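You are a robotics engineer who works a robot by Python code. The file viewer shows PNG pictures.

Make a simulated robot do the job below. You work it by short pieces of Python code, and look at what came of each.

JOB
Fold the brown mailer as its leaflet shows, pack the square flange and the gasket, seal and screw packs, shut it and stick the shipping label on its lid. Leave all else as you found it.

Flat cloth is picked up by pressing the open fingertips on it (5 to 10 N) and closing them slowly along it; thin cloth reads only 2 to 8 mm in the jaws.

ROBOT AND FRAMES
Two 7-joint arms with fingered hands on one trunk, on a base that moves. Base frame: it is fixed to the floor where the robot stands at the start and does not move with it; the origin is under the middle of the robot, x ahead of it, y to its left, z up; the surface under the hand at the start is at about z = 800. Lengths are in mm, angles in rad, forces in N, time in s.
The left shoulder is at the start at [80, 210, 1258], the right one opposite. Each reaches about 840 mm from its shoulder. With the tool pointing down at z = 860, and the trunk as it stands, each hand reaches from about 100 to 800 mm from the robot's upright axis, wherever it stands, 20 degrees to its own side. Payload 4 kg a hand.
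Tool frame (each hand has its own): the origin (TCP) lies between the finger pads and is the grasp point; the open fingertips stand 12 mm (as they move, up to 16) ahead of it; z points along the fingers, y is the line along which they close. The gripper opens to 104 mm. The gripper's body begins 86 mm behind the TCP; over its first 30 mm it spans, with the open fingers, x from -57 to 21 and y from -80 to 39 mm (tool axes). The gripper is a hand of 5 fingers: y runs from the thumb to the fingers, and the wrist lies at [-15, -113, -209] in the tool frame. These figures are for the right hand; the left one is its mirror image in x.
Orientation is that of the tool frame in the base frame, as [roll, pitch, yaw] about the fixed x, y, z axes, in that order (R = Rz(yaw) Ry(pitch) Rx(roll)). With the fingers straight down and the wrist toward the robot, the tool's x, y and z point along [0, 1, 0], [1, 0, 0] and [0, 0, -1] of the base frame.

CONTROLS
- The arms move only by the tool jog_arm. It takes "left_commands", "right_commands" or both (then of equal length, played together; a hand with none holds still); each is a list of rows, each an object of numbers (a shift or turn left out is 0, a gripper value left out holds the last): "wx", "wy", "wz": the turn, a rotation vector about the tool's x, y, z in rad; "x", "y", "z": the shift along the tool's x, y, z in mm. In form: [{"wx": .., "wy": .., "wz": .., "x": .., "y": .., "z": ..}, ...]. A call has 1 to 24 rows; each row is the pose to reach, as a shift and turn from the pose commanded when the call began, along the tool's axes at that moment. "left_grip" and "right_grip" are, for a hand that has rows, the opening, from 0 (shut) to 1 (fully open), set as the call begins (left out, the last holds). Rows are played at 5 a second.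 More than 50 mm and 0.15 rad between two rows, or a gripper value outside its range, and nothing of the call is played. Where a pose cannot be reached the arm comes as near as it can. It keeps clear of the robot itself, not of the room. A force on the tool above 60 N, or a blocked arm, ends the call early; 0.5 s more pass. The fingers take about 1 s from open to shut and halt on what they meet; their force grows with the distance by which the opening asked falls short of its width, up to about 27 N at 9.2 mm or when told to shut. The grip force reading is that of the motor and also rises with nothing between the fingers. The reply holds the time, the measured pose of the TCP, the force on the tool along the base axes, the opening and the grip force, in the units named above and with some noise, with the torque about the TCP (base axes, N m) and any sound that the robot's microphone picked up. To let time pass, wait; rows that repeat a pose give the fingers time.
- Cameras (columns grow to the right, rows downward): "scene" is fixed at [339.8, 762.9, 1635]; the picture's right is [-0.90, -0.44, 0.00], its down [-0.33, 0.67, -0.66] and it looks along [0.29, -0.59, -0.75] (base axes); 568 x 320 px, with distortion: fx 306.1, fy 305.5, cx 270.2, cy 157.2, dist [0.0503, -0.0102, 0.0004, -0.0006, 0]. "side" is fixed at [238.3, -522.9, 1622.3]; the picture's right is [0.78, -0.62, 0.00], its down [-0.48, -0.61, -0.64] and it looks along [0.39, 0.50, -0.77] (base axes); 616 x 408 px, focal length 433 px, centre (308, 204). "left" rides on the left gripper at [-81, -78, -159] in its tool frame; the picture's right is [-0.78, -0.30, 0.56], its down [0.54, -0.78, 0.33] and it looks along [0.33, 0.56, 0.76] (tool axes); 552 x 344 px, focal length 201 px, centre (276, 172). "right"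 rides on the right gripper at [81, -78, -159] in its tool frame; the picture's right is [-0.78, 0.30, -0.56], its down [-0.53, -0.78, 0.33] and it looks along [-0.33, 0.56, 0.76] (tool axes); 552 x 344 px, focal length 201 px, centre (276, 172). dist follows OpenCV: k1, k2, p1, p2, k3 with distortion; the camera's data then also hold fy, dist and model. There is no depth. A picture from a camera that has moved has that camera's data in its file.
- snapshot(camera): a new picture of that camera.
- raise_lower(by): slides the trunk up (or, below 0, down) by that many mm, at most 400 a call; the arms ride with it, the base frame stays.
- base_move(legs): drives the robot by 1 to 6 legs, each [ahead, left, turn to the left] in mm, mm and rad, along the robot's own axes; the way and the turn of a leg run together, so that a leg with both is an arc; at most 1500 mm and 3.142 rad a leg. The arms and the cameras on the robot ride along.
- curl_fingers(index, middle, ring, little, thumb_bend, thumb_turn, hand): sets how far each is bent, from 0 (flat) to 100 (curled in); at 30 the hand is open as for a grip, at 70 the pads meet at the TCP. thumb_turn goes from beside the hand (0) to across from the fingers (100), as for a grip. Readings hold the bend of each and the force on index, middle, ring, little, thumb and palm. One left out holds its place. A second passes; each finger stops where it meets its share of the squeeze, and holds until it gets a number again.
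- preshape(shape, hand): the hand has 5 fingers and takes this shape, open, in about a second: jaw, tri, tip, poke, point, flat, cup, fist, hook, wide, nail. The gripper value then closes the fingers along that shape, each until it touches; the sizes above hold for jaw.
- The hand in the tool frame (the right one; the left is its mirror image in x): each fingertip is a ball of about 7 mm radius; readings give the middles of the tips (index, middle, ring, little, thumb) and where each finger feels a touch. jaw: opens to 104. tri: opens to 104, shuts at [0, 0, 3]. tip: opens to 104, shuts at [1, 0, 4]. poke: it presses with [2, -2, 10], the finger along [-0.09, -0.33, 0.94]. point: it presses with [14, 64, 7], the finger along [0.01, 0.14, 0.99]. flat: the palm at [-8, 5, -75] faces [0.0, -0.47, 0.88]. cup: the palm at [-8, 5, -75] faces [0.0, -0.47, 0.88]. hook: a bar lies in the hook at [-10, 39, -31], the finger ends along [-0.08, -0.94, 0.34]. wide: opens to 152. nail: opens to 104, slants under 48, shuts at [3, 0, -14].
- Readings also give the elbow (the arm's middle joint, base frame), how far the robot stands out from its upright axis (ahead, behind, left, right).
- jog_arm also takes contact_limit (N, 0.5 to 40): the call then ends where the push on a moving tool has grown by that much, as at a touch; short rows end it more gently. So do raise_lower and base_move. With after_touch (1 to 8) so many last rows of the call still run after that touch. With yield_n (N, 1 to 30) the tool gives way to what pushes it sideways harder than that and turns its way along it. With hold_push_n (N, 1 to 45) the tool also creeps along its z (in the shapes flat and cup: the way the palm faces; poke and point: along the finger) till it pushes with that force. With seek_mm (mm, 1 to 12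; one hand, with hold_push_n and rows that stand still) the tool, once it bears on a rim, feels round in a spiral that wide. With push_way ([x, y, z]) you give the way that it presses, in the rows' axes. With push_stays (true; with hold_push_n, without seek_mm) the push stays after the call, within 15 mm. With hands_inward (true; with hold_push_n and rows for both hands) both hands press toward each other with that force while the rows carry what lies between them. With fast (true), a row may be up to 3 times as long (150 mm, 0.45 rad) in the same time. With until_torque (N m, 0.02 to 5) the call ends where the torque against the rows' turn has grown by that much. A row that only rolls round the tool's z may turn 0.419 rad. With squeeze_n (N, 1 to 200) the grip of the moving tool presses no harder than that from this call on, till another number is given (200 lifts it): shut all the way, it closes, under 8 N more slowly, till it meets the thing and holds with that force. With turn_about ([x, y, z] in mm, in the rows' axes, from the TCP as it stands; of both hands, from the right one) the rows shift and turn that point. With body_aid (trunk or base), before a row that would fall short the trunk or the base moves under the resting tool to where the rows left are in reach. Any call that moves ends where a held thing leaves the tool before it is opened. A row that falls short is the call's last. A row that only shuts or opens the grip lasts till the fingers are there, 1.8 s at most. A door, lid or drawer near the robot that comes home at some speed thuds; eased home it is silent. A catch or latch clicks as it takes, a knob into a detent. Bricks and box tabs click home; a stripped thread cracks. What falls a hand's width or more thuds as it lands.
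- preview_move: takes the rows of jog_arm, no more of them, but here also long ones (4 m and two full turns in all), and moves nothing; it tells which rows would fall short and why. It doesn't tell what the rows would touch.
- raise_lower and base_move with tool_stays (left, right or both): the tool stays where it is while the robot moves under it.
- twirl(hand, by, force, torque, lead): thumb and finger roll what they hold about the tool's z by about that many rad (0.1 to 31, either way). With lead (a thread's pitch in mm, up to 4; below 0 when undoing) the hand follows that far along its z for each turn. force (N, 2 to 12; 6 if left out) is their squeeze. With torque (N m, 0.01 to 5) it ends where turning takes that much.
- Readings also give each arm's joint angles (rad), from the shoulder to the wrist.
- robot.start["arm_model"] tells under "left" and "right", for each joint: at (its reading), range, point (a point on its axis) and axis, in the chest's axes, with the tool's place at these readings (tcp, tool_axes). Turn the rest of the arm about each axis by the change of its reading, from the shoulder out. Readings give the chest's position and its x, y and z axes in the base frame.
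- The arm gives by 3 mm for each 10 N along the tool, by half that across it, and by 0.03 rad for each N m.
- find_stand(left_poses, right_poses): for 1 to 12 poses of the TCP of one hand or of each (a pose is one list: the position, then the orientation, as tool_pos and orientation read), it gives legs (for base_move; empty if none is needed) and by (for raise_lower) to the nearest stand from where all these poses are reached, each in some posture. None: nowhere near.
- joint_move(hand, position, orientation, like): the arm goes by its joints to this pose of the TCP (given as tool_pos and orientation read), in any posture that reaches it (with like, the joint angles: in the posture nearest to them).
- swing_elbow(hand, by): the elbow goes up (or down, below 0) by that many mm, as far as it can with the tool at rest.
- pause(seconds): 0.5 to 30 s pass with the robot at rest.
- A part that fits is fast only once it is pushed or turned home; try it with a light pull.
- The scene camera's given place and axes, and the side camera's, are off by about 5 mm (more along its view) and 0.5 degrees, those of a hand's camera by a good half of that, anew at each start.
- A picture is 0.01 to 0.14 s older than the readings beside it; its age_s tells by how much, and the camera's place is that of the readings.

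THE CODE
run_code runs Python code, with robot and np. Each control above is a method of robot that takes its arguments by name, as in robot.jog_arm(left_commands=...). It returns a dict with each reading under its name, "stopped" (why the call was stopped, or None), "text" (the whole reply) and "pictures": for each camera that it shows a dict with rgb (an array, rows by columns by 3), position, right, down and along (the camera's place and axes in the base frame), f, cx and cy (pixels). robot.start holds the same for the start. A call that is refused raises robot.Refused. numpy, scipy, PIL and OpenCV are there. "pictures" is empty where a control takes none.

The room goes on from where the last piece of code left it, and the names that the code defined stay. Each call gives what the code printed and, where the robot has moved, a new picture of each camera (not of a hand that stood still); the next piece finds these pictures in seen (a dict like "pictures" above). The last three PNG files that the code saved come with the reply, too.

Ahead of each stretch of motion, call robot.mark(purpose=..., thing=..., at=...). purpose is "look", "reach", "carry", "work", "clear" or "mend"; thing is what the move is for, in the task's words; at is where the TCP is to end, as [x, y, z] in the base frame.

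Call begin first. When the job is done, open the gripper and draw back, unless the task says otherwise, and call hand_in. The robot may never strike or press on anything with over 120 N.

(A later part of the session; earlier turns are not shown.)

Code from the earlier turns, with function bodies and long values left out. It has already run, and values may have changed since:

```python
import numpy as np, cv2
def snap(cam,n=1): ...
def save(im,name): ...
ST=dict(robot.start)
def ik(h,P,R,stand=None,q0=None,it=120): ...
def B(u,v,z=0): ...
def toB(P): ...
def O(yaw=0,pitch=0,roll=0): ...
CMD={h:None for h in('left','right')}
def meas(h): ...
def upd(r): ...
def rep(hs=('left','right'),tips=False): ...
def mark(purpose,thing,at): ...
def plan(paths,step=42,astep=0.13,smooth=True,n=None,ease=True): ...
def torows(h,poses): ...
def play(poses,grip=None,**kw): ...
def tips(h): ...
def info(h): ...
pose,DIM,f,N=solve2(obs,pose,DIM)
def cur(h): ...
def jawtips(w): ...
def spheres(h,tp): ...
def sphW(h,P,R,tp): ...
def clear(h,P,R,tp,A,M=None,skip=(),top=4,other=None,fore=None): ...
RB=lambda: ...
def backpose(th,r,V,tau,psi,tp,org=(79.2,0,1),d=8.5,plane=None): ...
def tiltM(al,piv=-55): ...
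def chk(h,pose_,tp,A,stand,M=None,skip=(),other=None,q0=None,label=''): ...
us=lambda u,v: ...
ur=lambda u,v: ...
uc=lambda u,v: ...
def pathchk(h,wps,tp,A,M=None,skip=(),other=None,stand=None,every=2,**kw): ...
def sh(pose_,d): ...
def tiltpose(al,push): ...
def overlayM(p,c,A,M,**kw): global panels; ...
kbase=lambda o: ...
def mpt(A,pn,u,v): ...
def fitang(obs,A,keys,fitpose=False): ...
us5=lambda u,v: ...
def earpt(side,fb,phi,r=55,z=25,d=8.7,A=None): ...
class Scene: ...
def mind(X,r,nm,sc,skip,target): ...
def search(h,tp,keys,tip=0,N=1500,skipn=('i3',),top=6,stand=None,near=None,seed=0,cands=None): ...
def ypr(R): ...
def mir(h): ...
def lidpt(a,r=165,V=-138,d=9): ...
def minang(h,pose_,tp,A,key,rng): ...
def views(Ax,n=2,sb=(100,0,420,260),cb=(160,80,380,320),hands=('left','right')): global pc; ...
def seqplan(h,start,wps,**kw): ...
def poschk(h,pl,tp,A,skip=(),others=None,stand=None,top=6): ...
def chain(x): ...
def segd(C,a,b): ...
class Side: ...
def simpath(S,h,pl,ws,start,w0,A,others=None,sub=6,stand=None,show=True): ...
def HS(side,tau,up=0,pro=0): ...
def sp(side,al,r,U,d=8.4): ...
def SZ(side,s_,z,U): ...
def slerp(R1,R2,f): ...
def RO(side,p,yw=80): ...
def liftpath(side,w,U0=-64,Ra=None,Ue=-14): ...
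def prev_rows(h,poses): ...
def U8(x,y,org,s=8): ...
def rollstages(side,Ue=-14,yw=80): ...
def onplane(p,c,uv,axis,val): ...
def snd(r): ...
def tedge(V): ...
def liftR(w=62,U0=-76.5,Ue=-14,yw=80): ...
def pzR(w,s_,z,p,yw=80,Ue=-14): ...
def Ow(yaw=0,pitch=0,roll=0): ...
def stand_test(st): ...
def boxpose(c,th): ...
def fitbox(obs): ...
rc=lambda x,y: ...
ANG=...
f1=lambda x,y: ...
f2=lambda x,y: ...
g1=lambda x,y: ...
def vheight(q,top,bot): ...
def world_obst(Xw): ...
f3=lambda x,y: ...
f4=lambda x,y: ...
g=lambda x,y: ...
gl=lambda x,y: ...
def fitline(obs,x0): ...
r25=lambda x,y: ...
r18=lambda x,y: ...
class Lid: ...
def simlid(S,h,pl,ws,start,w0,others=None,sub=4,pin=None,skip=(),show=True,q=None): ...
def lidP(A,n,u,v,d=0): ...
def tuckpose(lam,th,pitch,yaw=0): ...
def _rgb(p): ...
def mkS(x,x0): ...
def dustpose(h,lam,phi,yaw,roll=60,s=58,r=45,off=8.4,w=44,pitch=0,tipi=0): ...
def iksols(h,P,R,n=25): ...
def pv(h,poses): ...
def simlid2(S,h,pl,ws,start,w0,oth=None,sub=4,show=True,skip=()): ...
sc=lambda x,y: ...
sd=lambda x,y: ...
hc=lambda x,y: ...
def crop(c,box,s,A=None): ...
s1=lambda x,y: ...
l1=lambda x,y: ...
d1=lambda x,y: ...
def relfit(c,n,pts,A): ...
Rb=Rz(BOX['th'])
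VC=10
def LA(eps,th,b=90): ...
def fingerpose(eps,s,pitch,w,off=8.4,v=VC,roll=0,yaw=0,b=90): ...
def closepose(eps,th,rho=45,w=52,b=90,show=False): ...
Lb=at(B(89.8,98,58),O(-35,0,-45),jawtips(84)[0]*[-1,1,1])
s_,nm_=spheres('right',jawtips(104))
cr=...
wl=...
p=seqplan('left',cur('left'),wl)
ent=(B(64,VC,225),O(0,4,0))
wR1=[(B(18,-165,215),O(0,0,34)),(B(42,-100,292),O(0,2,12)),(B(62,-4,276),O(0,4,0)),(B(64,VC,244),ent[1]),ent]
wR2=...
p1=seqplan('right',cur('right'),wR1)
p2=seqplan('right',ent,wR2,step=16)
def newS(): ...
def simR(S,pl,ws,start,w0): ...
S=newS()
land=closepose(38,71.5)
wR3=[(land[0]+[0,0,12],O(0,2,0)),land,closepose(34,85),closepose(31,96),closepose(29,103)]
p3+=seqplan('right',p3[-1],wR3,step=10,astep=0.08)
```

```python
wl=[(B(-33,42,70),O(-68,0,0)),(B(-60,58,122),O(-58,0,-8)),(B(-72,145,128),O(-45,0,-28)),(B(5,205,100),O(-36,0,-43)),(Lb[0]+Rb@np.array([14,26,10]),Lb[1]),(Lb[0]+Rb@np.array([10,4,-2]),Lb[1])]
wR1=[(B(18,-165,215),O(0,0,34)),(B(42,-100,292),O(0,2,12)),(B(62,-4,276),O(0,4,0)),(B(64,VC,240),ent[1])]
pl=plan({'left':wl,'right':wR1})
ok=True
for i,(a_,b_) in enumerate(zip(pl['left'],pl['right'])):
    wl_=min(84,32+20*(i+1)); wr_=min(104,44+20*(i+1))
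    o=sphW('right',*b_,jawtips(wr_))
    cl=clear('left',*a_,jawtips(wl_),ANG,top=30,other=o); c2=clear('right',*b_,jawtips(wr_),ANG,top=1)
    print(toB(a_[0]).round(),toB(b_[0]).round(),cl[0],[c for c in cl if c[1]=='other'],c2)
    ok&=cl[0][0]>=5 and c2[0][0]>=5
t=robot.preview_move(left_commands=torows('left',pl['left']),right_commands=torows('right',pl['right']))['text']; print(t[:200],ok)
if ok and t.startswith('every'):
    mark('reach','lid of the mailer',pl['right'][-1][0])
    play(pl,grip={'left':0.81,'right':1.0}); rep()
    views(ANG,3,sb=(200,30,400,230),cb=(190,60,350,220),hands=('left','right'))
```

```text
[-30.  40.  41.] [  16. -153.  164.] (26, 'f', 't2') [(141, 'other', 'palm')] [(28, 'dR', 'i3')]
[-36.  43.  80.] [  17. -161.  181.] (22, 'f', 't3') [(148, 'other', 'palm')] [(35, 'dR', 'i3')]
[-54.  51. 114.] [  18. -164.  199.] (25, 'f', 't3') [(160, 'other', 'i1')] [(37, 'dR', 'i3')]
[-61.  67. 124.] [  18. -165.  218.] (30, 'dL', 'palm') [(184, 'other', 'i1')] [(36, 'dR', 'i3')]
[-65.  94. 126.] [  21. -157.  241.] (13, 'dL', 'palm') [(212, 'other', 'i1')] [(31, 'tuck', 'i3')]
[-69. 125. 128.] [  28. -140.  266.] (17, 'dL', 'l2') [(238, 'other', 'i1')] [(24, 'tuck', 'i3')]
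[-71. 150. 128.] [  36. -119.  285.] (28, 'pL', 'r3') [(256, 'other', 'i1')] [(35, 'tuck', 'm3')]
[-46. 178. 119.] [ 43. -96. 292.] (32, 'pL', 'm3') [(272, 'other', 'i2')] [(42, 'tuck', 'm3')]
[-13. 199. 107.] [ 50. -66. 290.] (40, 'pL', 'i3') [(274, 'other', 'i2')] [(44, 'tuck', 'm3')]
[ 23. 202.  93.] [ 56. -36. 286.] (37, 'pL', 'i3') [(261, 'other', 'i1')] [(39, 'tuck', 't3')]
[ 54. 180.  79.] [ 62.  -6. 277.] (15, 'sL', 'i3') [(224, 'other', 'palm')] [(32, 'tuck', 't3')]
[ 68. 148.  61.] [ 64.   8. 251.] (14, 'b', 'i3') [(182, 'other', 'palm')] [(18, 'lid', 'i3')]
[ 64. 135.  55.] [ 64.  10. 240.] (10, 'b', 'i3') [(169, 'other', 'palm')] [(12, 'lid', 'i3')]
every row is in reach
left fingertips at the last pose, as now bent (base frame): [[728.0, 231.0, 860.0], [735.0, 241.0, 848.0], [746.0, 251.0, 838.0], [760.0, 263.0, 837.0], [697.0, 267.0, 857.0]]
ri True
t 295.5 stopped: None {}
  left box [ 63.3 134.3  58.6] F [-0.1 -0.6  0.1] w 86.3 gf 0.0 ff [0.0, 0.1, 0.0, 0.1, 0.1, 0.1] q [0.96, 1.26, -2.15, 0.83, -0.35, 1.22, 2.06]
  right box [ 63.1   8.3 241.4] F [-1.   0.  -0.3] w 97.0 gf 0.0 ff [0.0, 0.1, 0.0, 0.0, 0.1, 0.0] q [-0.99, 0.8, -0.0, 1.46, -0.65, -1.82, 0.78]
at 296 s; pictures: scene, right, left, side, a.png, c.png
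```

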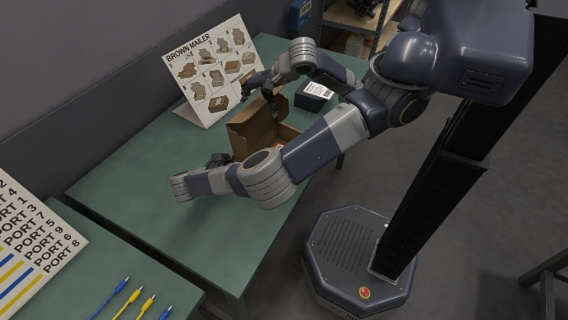

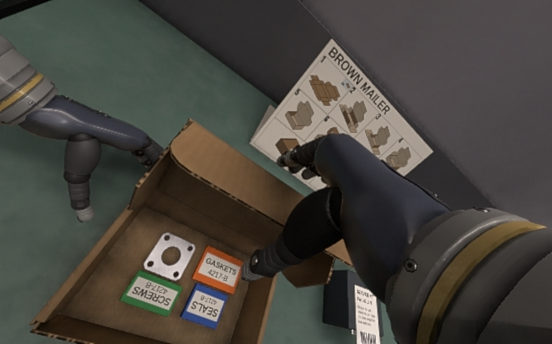

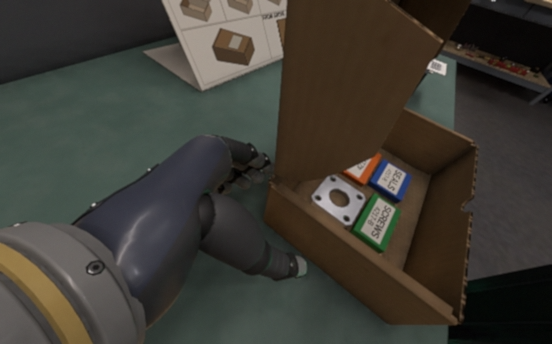

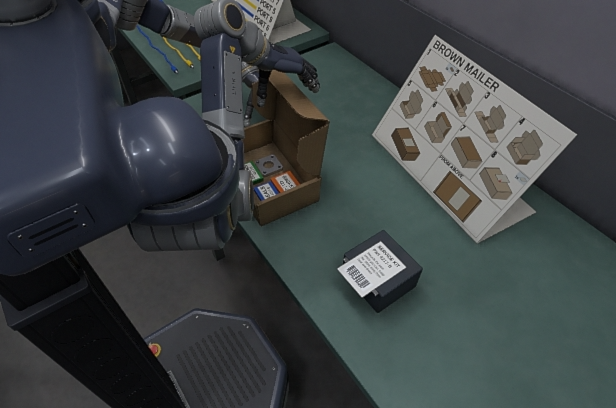

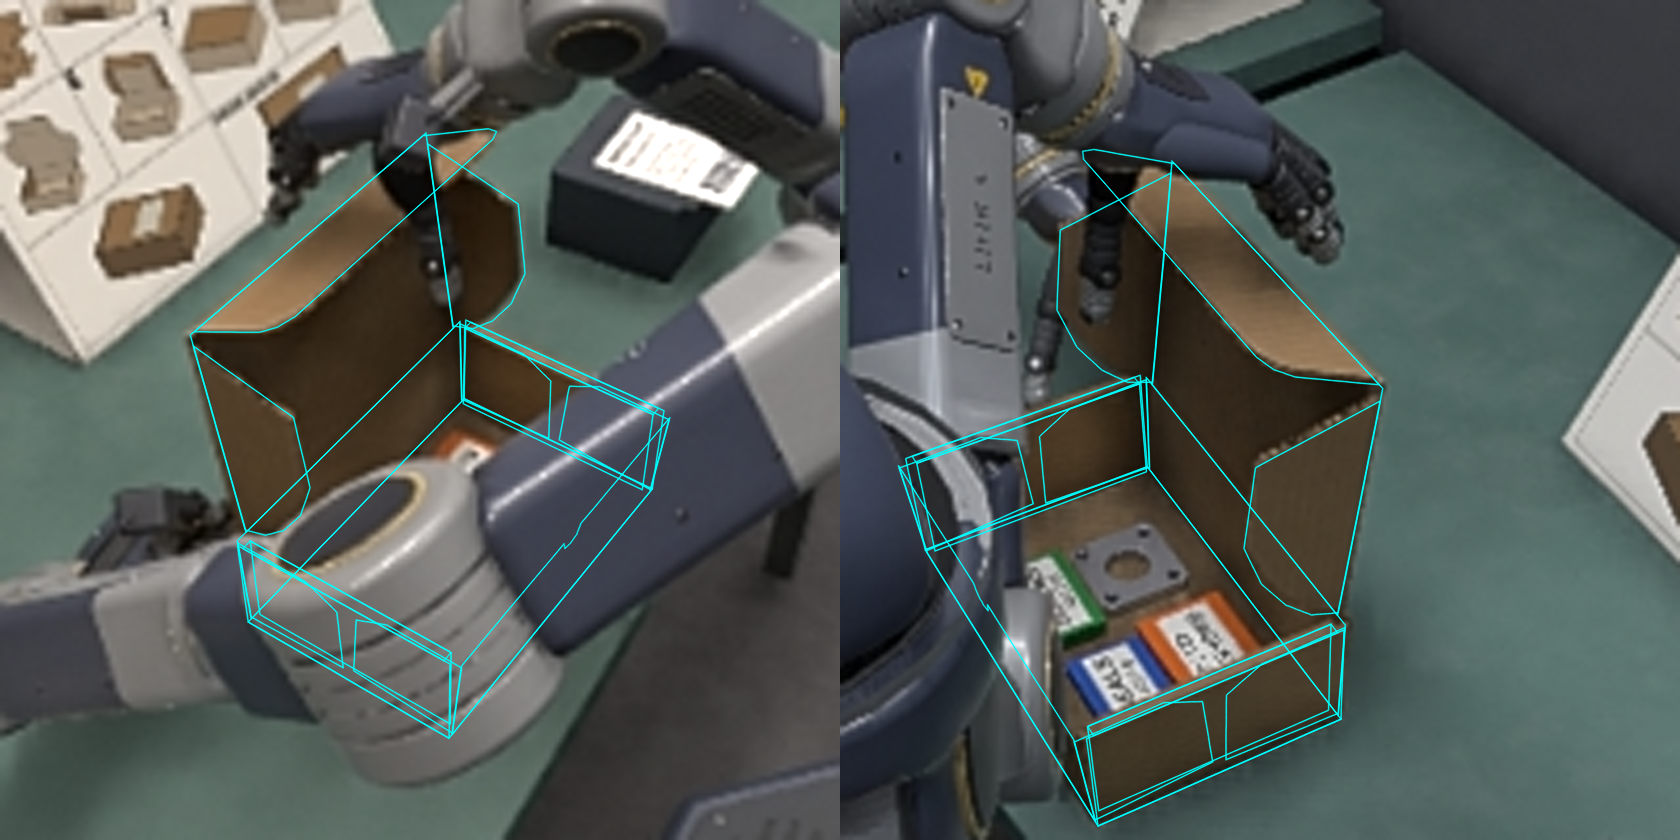

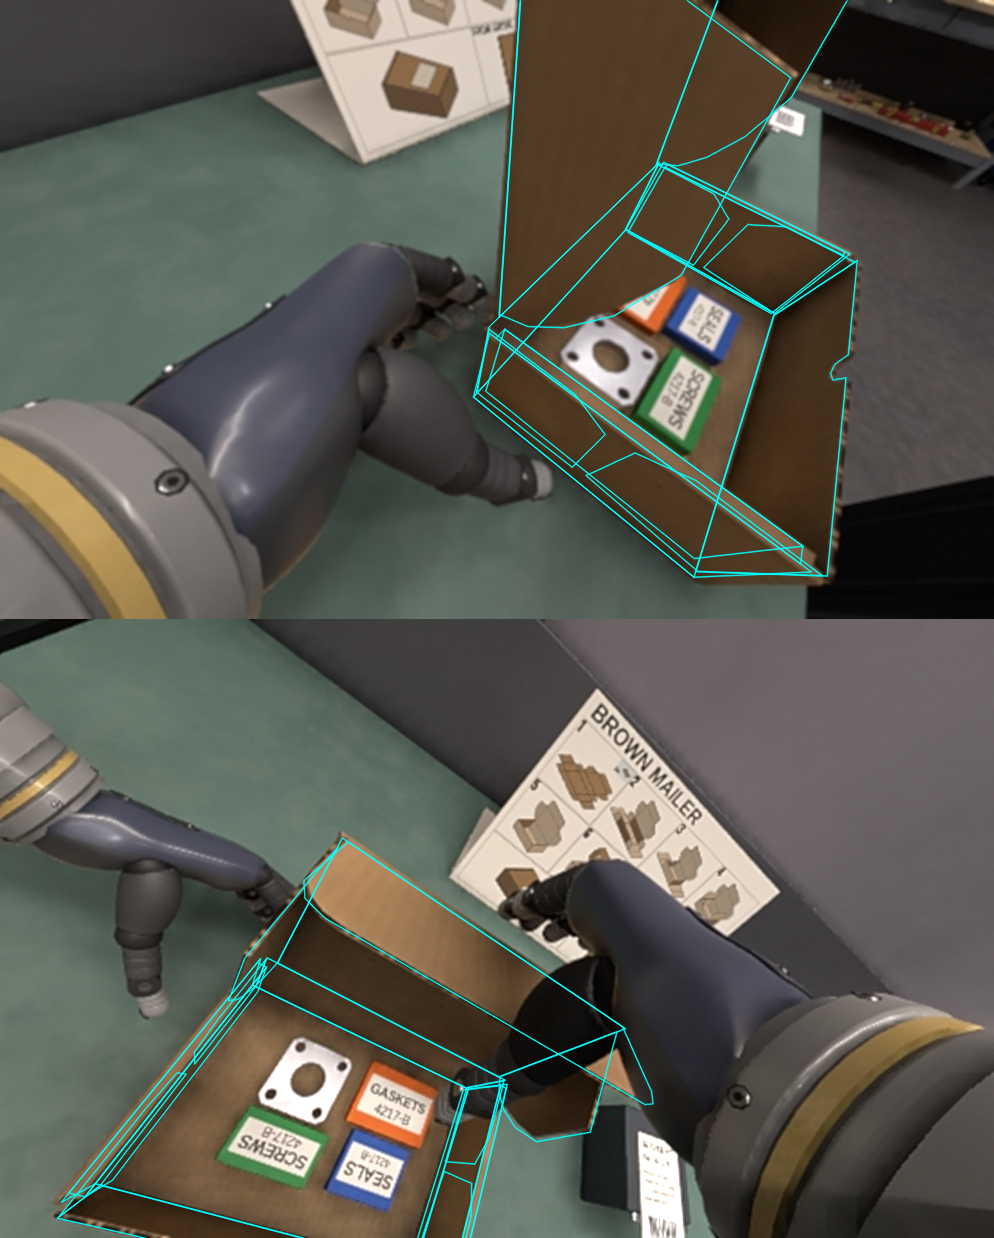

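```python
print(toB(np.array(ST['right_elbow'])),toB(np.array(ST['left_elbow'])),ST['right_fingertips'])
p2=seqplan('right',cur('right'),[ent]+wR2,step=17)
wR4=[closepose(25,102),closepose(22,101),fingerpose(18,120,10,52),fingerpose(8,122,3,52),fingerpose(0,122,0,52)]
p4=seqplan('right',p3[-1],wR4,step=14)
print(pv('right',p2)); print(pv('right',p2+p3+p4))
q=None
for p in (p2+p3+p4)[::3]:
    s=ik('right',*p,None,q0=q,it=40); q=s['q']; print(toB(p[0]).round(),np.round(q,2).tolist(),'%.2f'%s['margin'],toB(s['elbow']).round(),toB(s['wrist']).round())
```

```text
[-165.4 -204.4  234.1] [-179.9  297.6  378.4] [[6.6, 55.8, 4.3], [-10.9, 59.4, 4.0], [-27.5, 59.0, -1.0], [-41.6, 54.6, -17.5], [0.4, -59.8, 1.8]]
every row is in reach
every row is in reach
[ 64.   9. 233.] [-1.13, 0.8, 0.21, 1.45, -0.77, -1.74, 0.72] 0.27 [-196. -189.  235.] [-64.  -6. 434.]
[ 25.  10. 217.] [-1.32, 0.76, 0.38, 1.51, -0.87, -1.73, 0.72] 0.28 [-237. -188.  229.] [-97.  -5. 421.]
[-22.  10. 205.] [-1.48, 0.73, 0.48, 1.56, -0.92, -1.77, 0.76] 0.24 [-270. -194.  223.] [-135.   -5.  414.]
[-51.  10. 181.] [-1.53, 0.64, 0.44, 1.58, -0.89, -1.79, 0.87] 0.22 [-278. -216.  208.] [-164.   -5.  390.]
[-52.  10. 176.] [-1.51, 0.61, 0.38, 1.59, -0.88, -1.79, 0.91] 0.22 [-273. -224.  202.] [-172.   -5.  382.]
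[-53.  10. 157.] [-1.46, 0.47, 0.15, 1.56, -0.97, -1.72, 1.11] 0.29 [-261. -262.  182.] [-215.   -5.  331.]
[-49.  10. 132.] [-1.4, 0.37, -0.04, 1.46, -1.1, -1.66, 1.32] 0.34 [-252. -289.  173.] [-243.   -5.  270.]
[-55.  10. 114.] [-1.37, 0.34, -0.16, 1.36, -1.19, -1.66, 1.47] 0.34 [-247. -300.  170.] [-265.   -5.  226.]
[-63.  10. 121.] [-1.35, 0.41, -0.04, 1.51, -0.88, -1.73, 1.25] 0.28 [-246. -279.  176.] [-223.   -5.  297.]
[-75.  10.  95.] [-1.33, 0.43, 0.05, 1.5, -0.68, -1.74, 1.2] 0.27 [-245. -274.  178.] [-192.   -5.  302.]
at 299 s; pictures: scene, side
```

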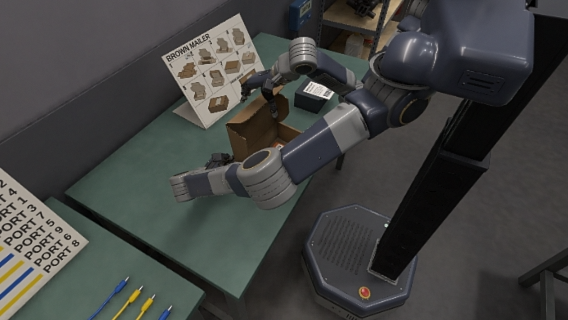

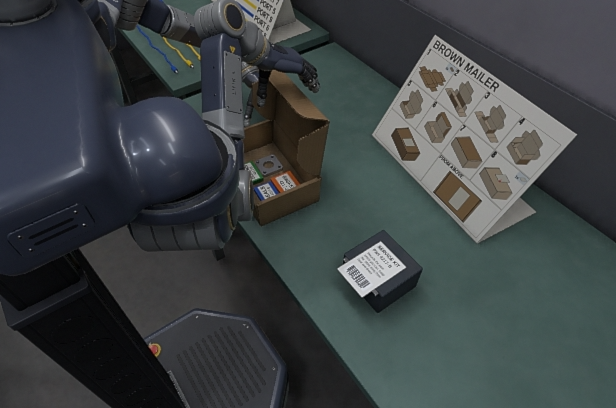

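```python
print(tips('left')[0],toB(cur('left')[0]),toB(Lb[0]))
PL0,RL0=cur('left'); n=len(p2)
pL=[(PL0+(Lb[0]-PL0)*min(1,(i+1)/5),Lb[1]) for i in range(n)]
mark('work','lid of the mailer',p2[-1][0])
play({'left':pL,'right':p2}); rep(); info('right'); info('left')
A1=LA(51,71.5)
views(A1,3,sb=(210,70,370,230),cb=(200,90,320,210),hands=('left','right'))
```

```text
[100.6  99.3  59.5] [ 63.3 134.3  58.6] [ 54.1 131.3  56.7]
t 301.0 stopped: None {}
  left box [ 55.3 132.6  56. ] F [-0.2  0.2  0.1] w 86.3 gf 0.1 ff [0.0, 0.0, 0.0, 0.0, 0.1, 0.0] q [1.0, 1.26, -2.16, 0.87, -0.35, 1.21, 2.05]
  right box [-47.2   9.5 181. ] F [ 0.8 -0.9  1.1] w 94.8 gf 0.1 ff [0.8, 1.8, 0.0, 0.0, 0.0, 0.0] q [-1.19, 0.6, -0.05, 1.59, -0.65, -1.93, 1.01]
  right thumb/index [-107.3    9.7  179.7] [ 12.5  15.6 179.4] F [ 0.8 -0.9  1.1] ff [0.8, 1.8, 0.0, 0.0, 0.0, 0.0] touch [[6.2, 55.2, 4.9], [-11.5, 56.5, 6.1], None, None, None]
  left thumb/index [ 13.6 159.5  53. ] [92.5 97.6 57.5] F [-0.2  0.2  0.1] ff [0.0, 0.0, 0.0, 0.0, 0.1, 0.0] touch None
at 301 s; pictures: scene, right, left, side, a.png, c.png
```

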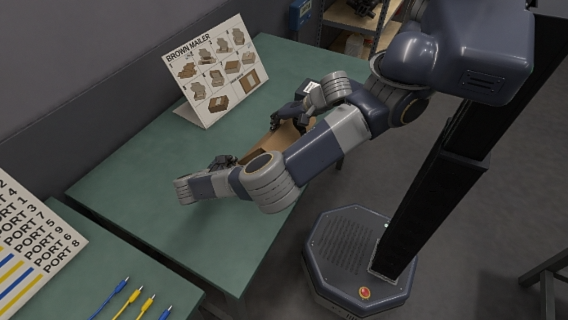

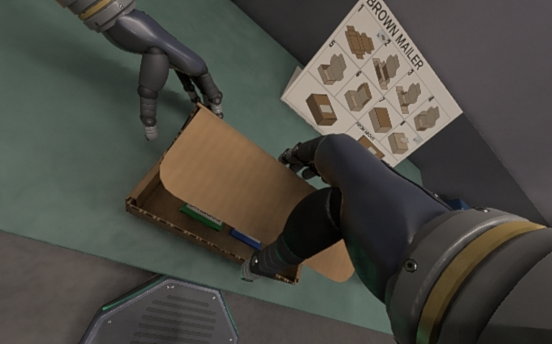

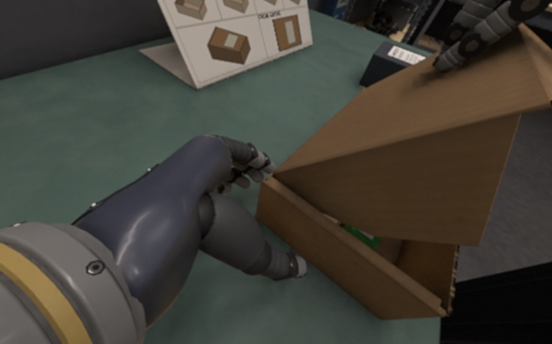

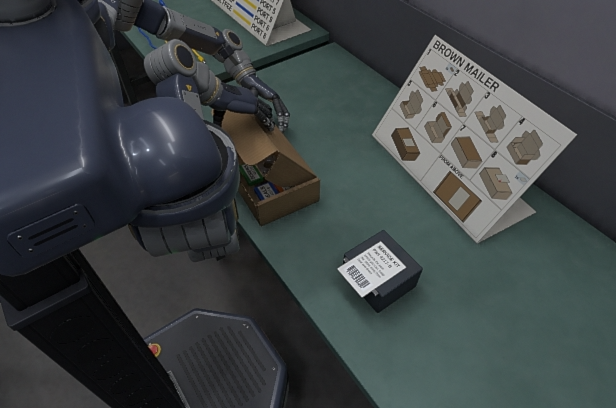

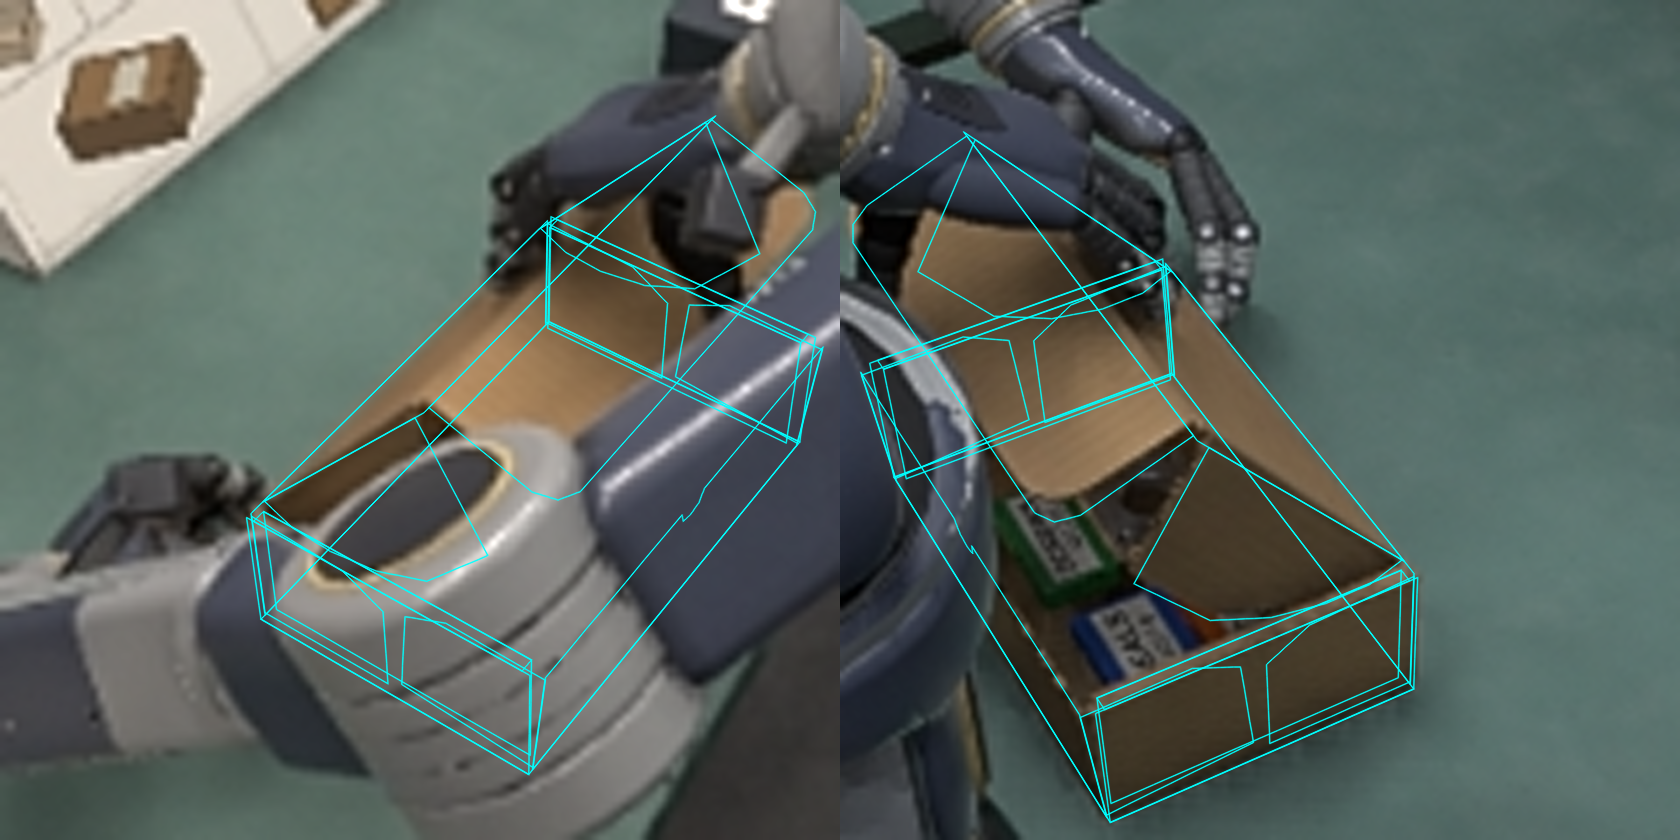

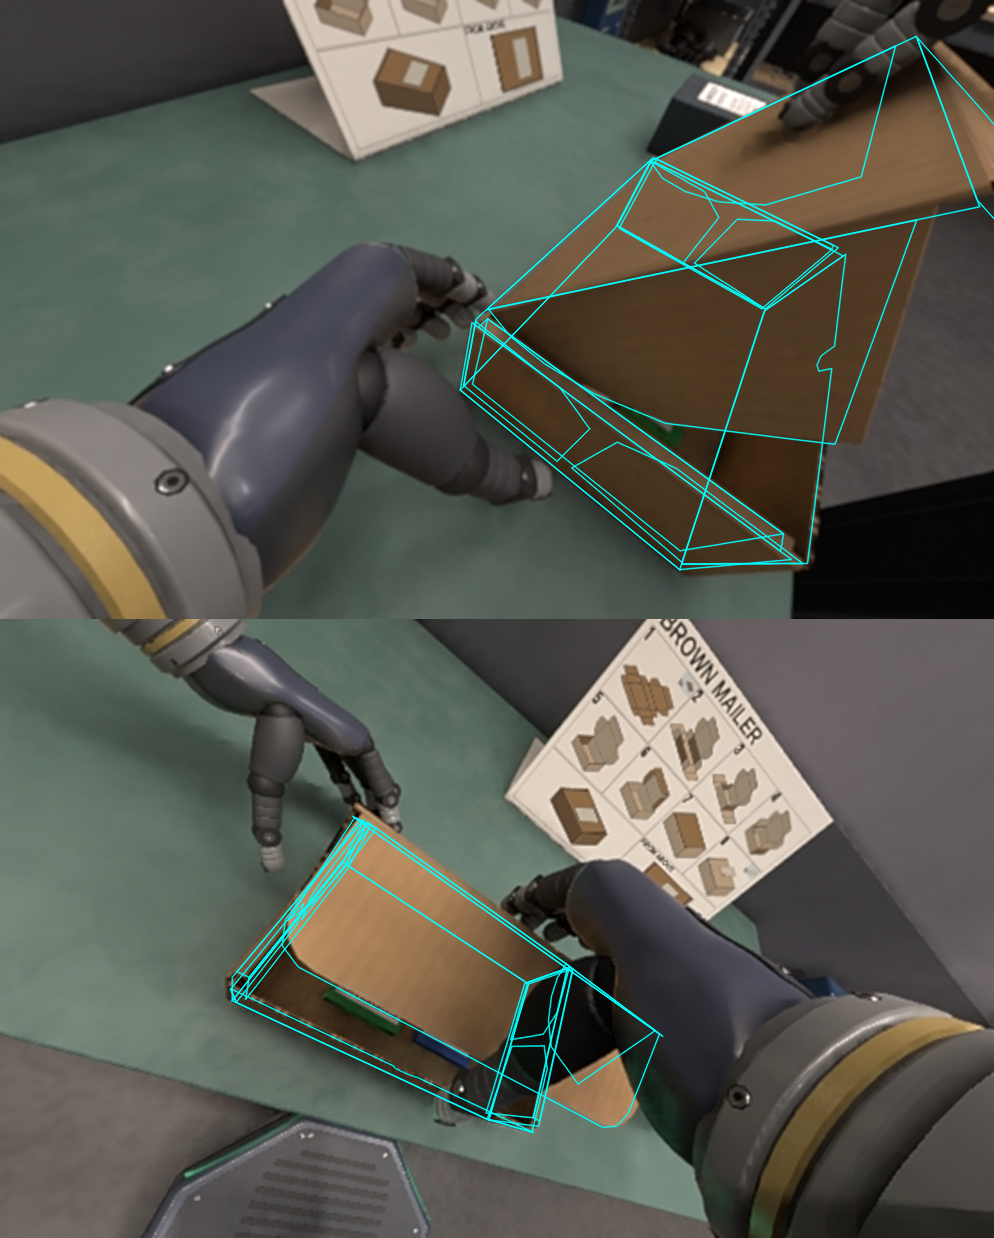

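```python
a=crop('left',(240,130,500,330),4.2); b=crop('side',(245,140,330,225),9.9)
save(np.hstack([a[:840],b[:840]]),'a.png')
```

```text
at 301 s; pictures: a.png
```

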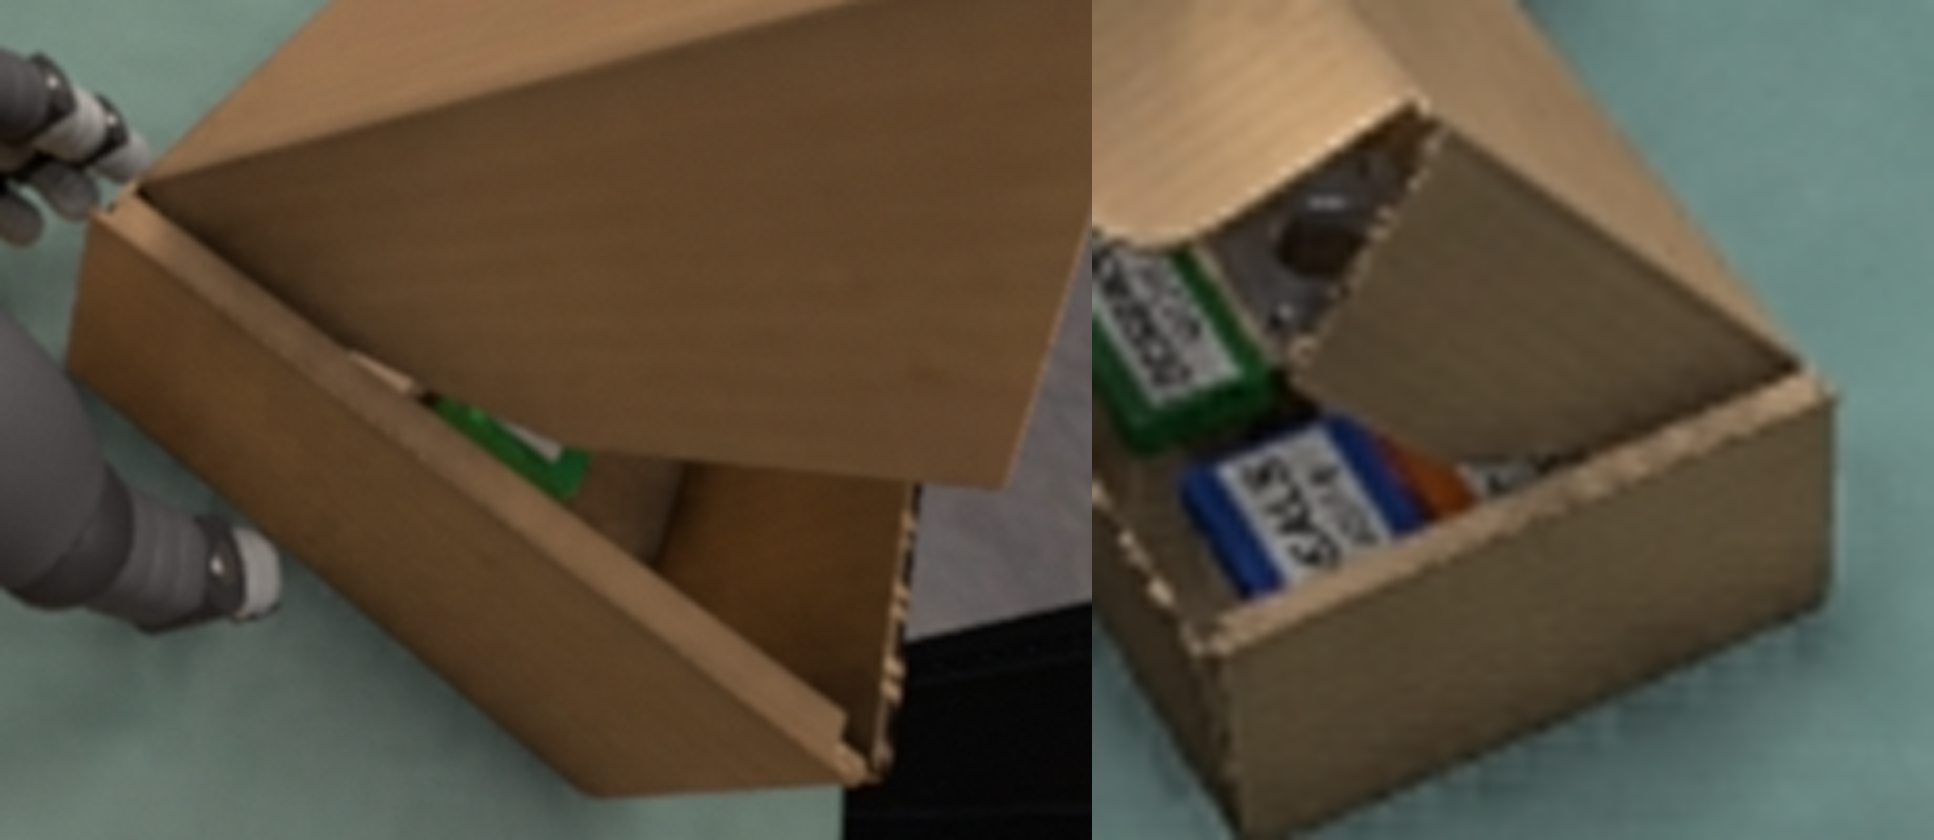

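```python
upd(robot.pause(seconds=0.6)); rep(); info('right'); info('left')
pc={c:snap(c,3) for c in ('scene','side','left','right')}
sd2=lambda x,y:U8(x-1092,y,(245,140),9.9)
obs=[('side',pc['side'],'lid',DIM['lid'],-114.4,sd2(1422,104)),('side',pc['side'],'dR',278,-182,sd2(1292,372)),('side',pc['side'],'tuck',375,-104,sd2(1135,243)),('side',pc['side'],'lid',DIM['hb'],-114.4,sd2(1802,362))]
A1=fitang(obs,LA(52,71.5),['lid','tuck'])
print('eps',180-A1['b']-A1['lid'])
views(A1,3,sb=(210,70,370,230),cb=(200,90,320,210),hands=('left','right'))
```

```text
t 302.1 stopped: None {}
  left box [ 55.1 132.5  56.1] F [ 0.3 -0.3  0.4] w 86.3 gf 0.0 ff [0.0, 0.0, 0.1, 0.0, 0.1, 0.0] q [1.0, 1.26, -2.16, 0.87, -0.35, 1.21, 2.05]
  right box [-47.7   9.7 181. ] F [1.5 0.4 1.4] w 97.7 gf 0.1 ff [0.9, 1.2, 0.0, 0.0, 0.1, 0.0] q [-1.19, 0.6, -0.04, 1.59, -0.65, -1.93, 1.01]
  right thumb/index [-106.8    9.3  179.4] [ 10.9  15.7 177.7] F [ 1.4 -0.3  1.4] ff [0.9, 1.2, 0.0, 0.0, 0.1, 0.0] touch [[6.3, 53.2, 7.5], [-11.3, 53.4, 7.6], None, None, None]
  left thumb/index [ 13.4 159.5  53.1] [92.3 97.5 57.6] F [-0.3 -0.   0.3] ff [0.0, 0.0, 0.1, 0.0, 0.1, 0.0] touch None
{'lid': 37.4, 'tuck': 63.6} [] res [1.1, 1.9, 1.3, 2.2, 0.7, -0.2, 0.8, 0.3]
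eps 52.6
at 304 s; pictures: scene, side, a.png, c.png
```

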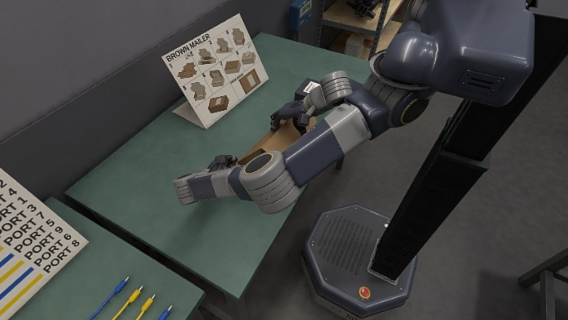

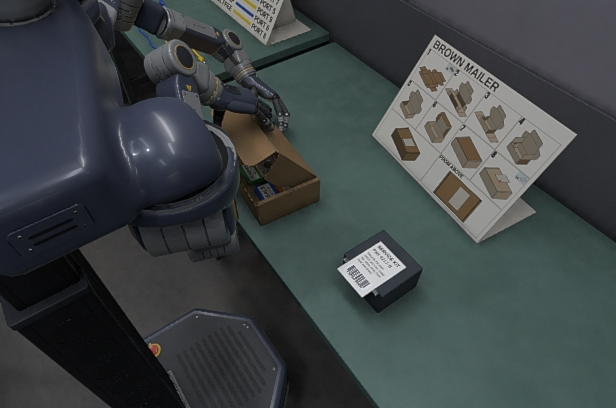

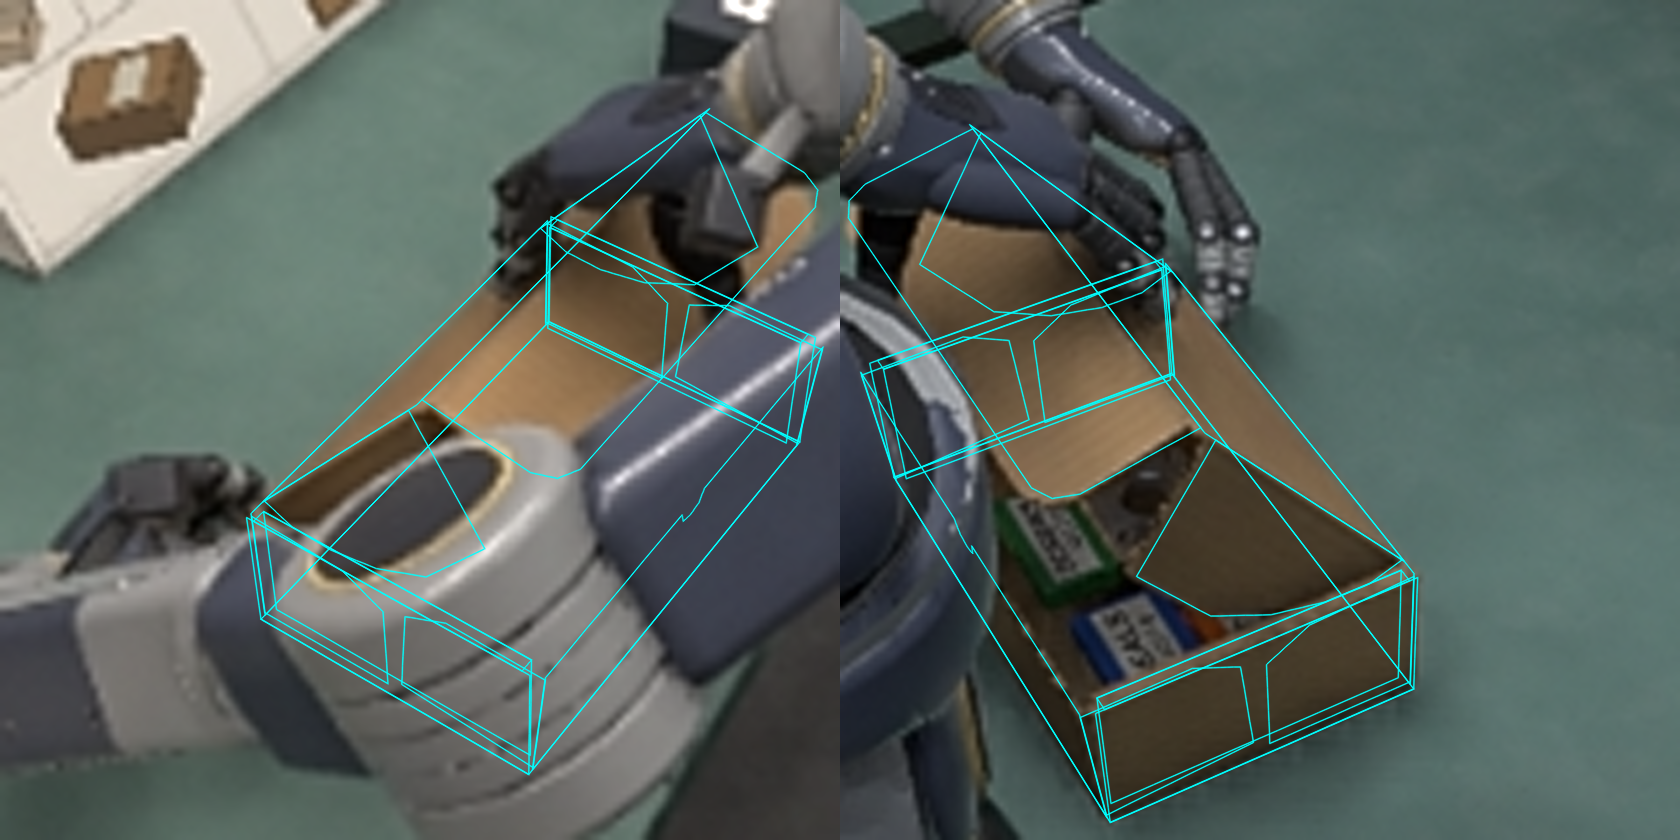

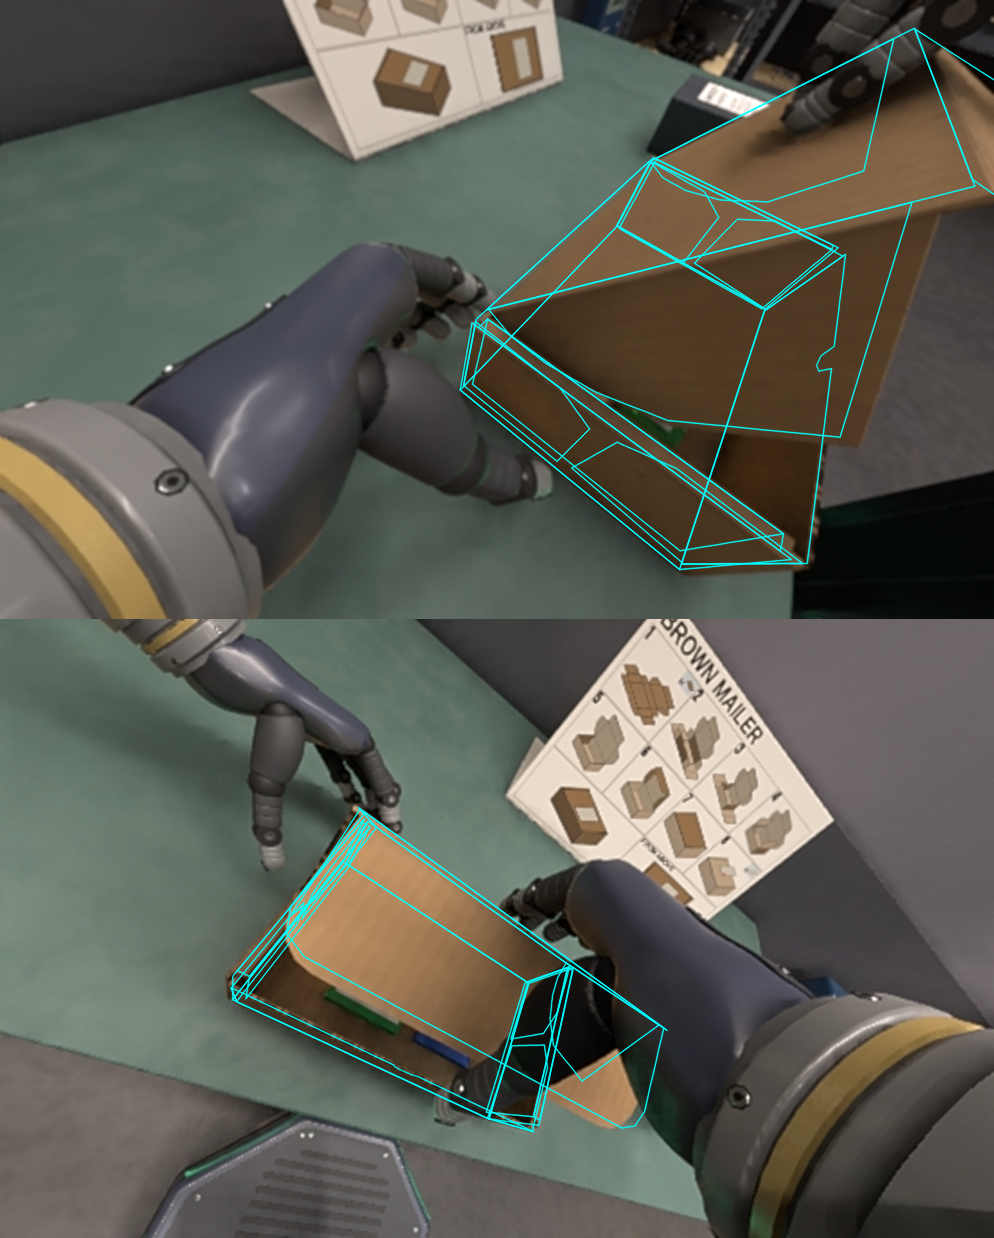

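```python
P0,R0c=meas('right'); CMD['right']=(P0,R0c)
land=closepose(38.5,69)
wR3=[land,closepose(34.5,84),closepose(31.5,96),closepose(29.5,103)]
p3=[(P0+Rb@np.array([-7,0,0]),O(0,0,0)),(P0+Rb@np.array([-6,0,-3]),O(0,0,0))]; p3+=seqplan('right',p3[-1],wR3,step=10,astep=0.08)
S=newS(); S.x=np.array([91,37,68,88.7,92.]); S.x0=np.array([89,-2,68,88.7,92.])
simR(S,p3,[84,64]+[52]*(len(p3)-2),(P0,R0c),104)
t=pv('right',p3); print(t)
if t.startswith('every'):
    mark('work','tuck flap and lid of the mailer',p3[-1][0])
    play({'right':p3+[p3[-1]]},grip={'right':0.5}); rep(); info('right'); info('left')
    A1=LA(29.5,102)
    views(A1,3,sb=(210,70,370,230),cb=(200,90,320,210),hands=('left','right'))
```

```text
0 [-55.  10. 181.] w 84 b 92 eps 47 th 68 tip [-94. 165.] {'lid:i3': 1.8, 'lid:m3': 0.1} [(7, 'tuck', 't3'), (93, 'f', 't3')]
1 [-54.  10. 178.] w 64 b 92 eps 43 th 68 tip [-99. 154.] {'lid:i3': 1.5, 'lid:m3': 0.3} [(7, 'tuck', 't3'), (89, 'f', 't3')]
2 [-53.  10. 175.] w 52 b 92 eps 41 th 68 tip [-102.  148.] {'lid:i3': 1.4, 'lid:m3': 0.4} [(5, 'tuck', 't3'), (84, 'f', 't3')]
3 [-52.  10. 169.] w 52 b 92 eps 40 th 70 tip [-102.  143.] {'lid:i3': 1.3, 'lid:m3': 0.3, 'tuck:t3': 0.3} [(0, 'tuck', 't3'), (76, 'f', 't3')]
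4 [-52.  10. 163.] w 52 b 92 eps 39 th 76 tip [-99. 133.] {'lid:i3': 1.1, 'tuck:t3': 1.1} [(0, 'tuck', 't3'), (68, 'f', 't3')]
5 [-53.  10. 157.] w 52 b 91 eps 37 th 81 tip [-96. 123.] {'lid:i3': 0.9, 'tuck:t3': 1.7} [(0, 'tuck', 't3'), (59, 'f', 't3')]
6 [-53.  10. 150.] w 52 b 91 eps 35 th 86 tip [-92. 113.] {'lid:i3': 0.8, 'tuck:t3': 2.4} [(-1, 'tuck', 't3'), (50, 'f', 't3')]
7 [-51.  10. 142.] w 52 b 91 eps 33 th 93 tip [-86. 102.] {'lid:i3': 1.0, 'tuck:t3': 3.3} [(-1, 'tuck', 't3'), (40, 'f', 't3')]
8 [-49.  10. 133.] w 52 b 89 eps 30 th 98 tip [-79.  91.] {'lid:i3': 1.2, 'tuck:t3': 4.0} [(-1, 'tuck', 't3'), (30, 'f', 't3')]
9 [-47.  10. 131.] w 52 b 87 eps 29 th 98 tip [-77.  88.] {'lid:i3': 1.2, 'tuck:t3': 4.0} [(-1, 'tuck', 't3'), (27, 'f', 't3')]
every row is in reach
t 305.9 stopped: None {}
  left box [ 54.1 131.1  56.7] F [0.4 0.2 0.1] w 86.3 gf 0.1 ff [0.1, 0.0, 0.1, 0.0, 0.0, 0.0] q [1.0, 1.26, -2.16, 0.86, -0.35, 1.21, 2.05]
  right box [-50.7   9.8 134.7] F [-1.4 -1.   8.4] w 65.6 gf 9.9 ff [8.3, 3.7, 1.2, 0.0, 8.6, 0.0] q [-1.25, 0.38, -0.25, 1.46, -1.05, -1.71, 1.36]
  right thumb/index [-80.6  10.2 115.7] [ -4.5  16.  154.9] F [-1.4 -1.   8.4] ff [8.3, 3.7, 1.2, 0.0, 8.6, 0.0] touch [[6.1, 45.7, 5.1], [-9.4, 45.0, 4.8], [-28.4, 43.4, 2.6], None, [-0.4, -30.8, -0.7]]
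  left thumb/index [ 12.4 158.   53.7] [91.4 96.1 58.2] F [0.4 0.2 0.1] ff [0.1, 0.0, 0.1, 0.0, 0.0, 0.0] touch None
at 306 s; pictures: scene, right, side, a.png, c.png
```

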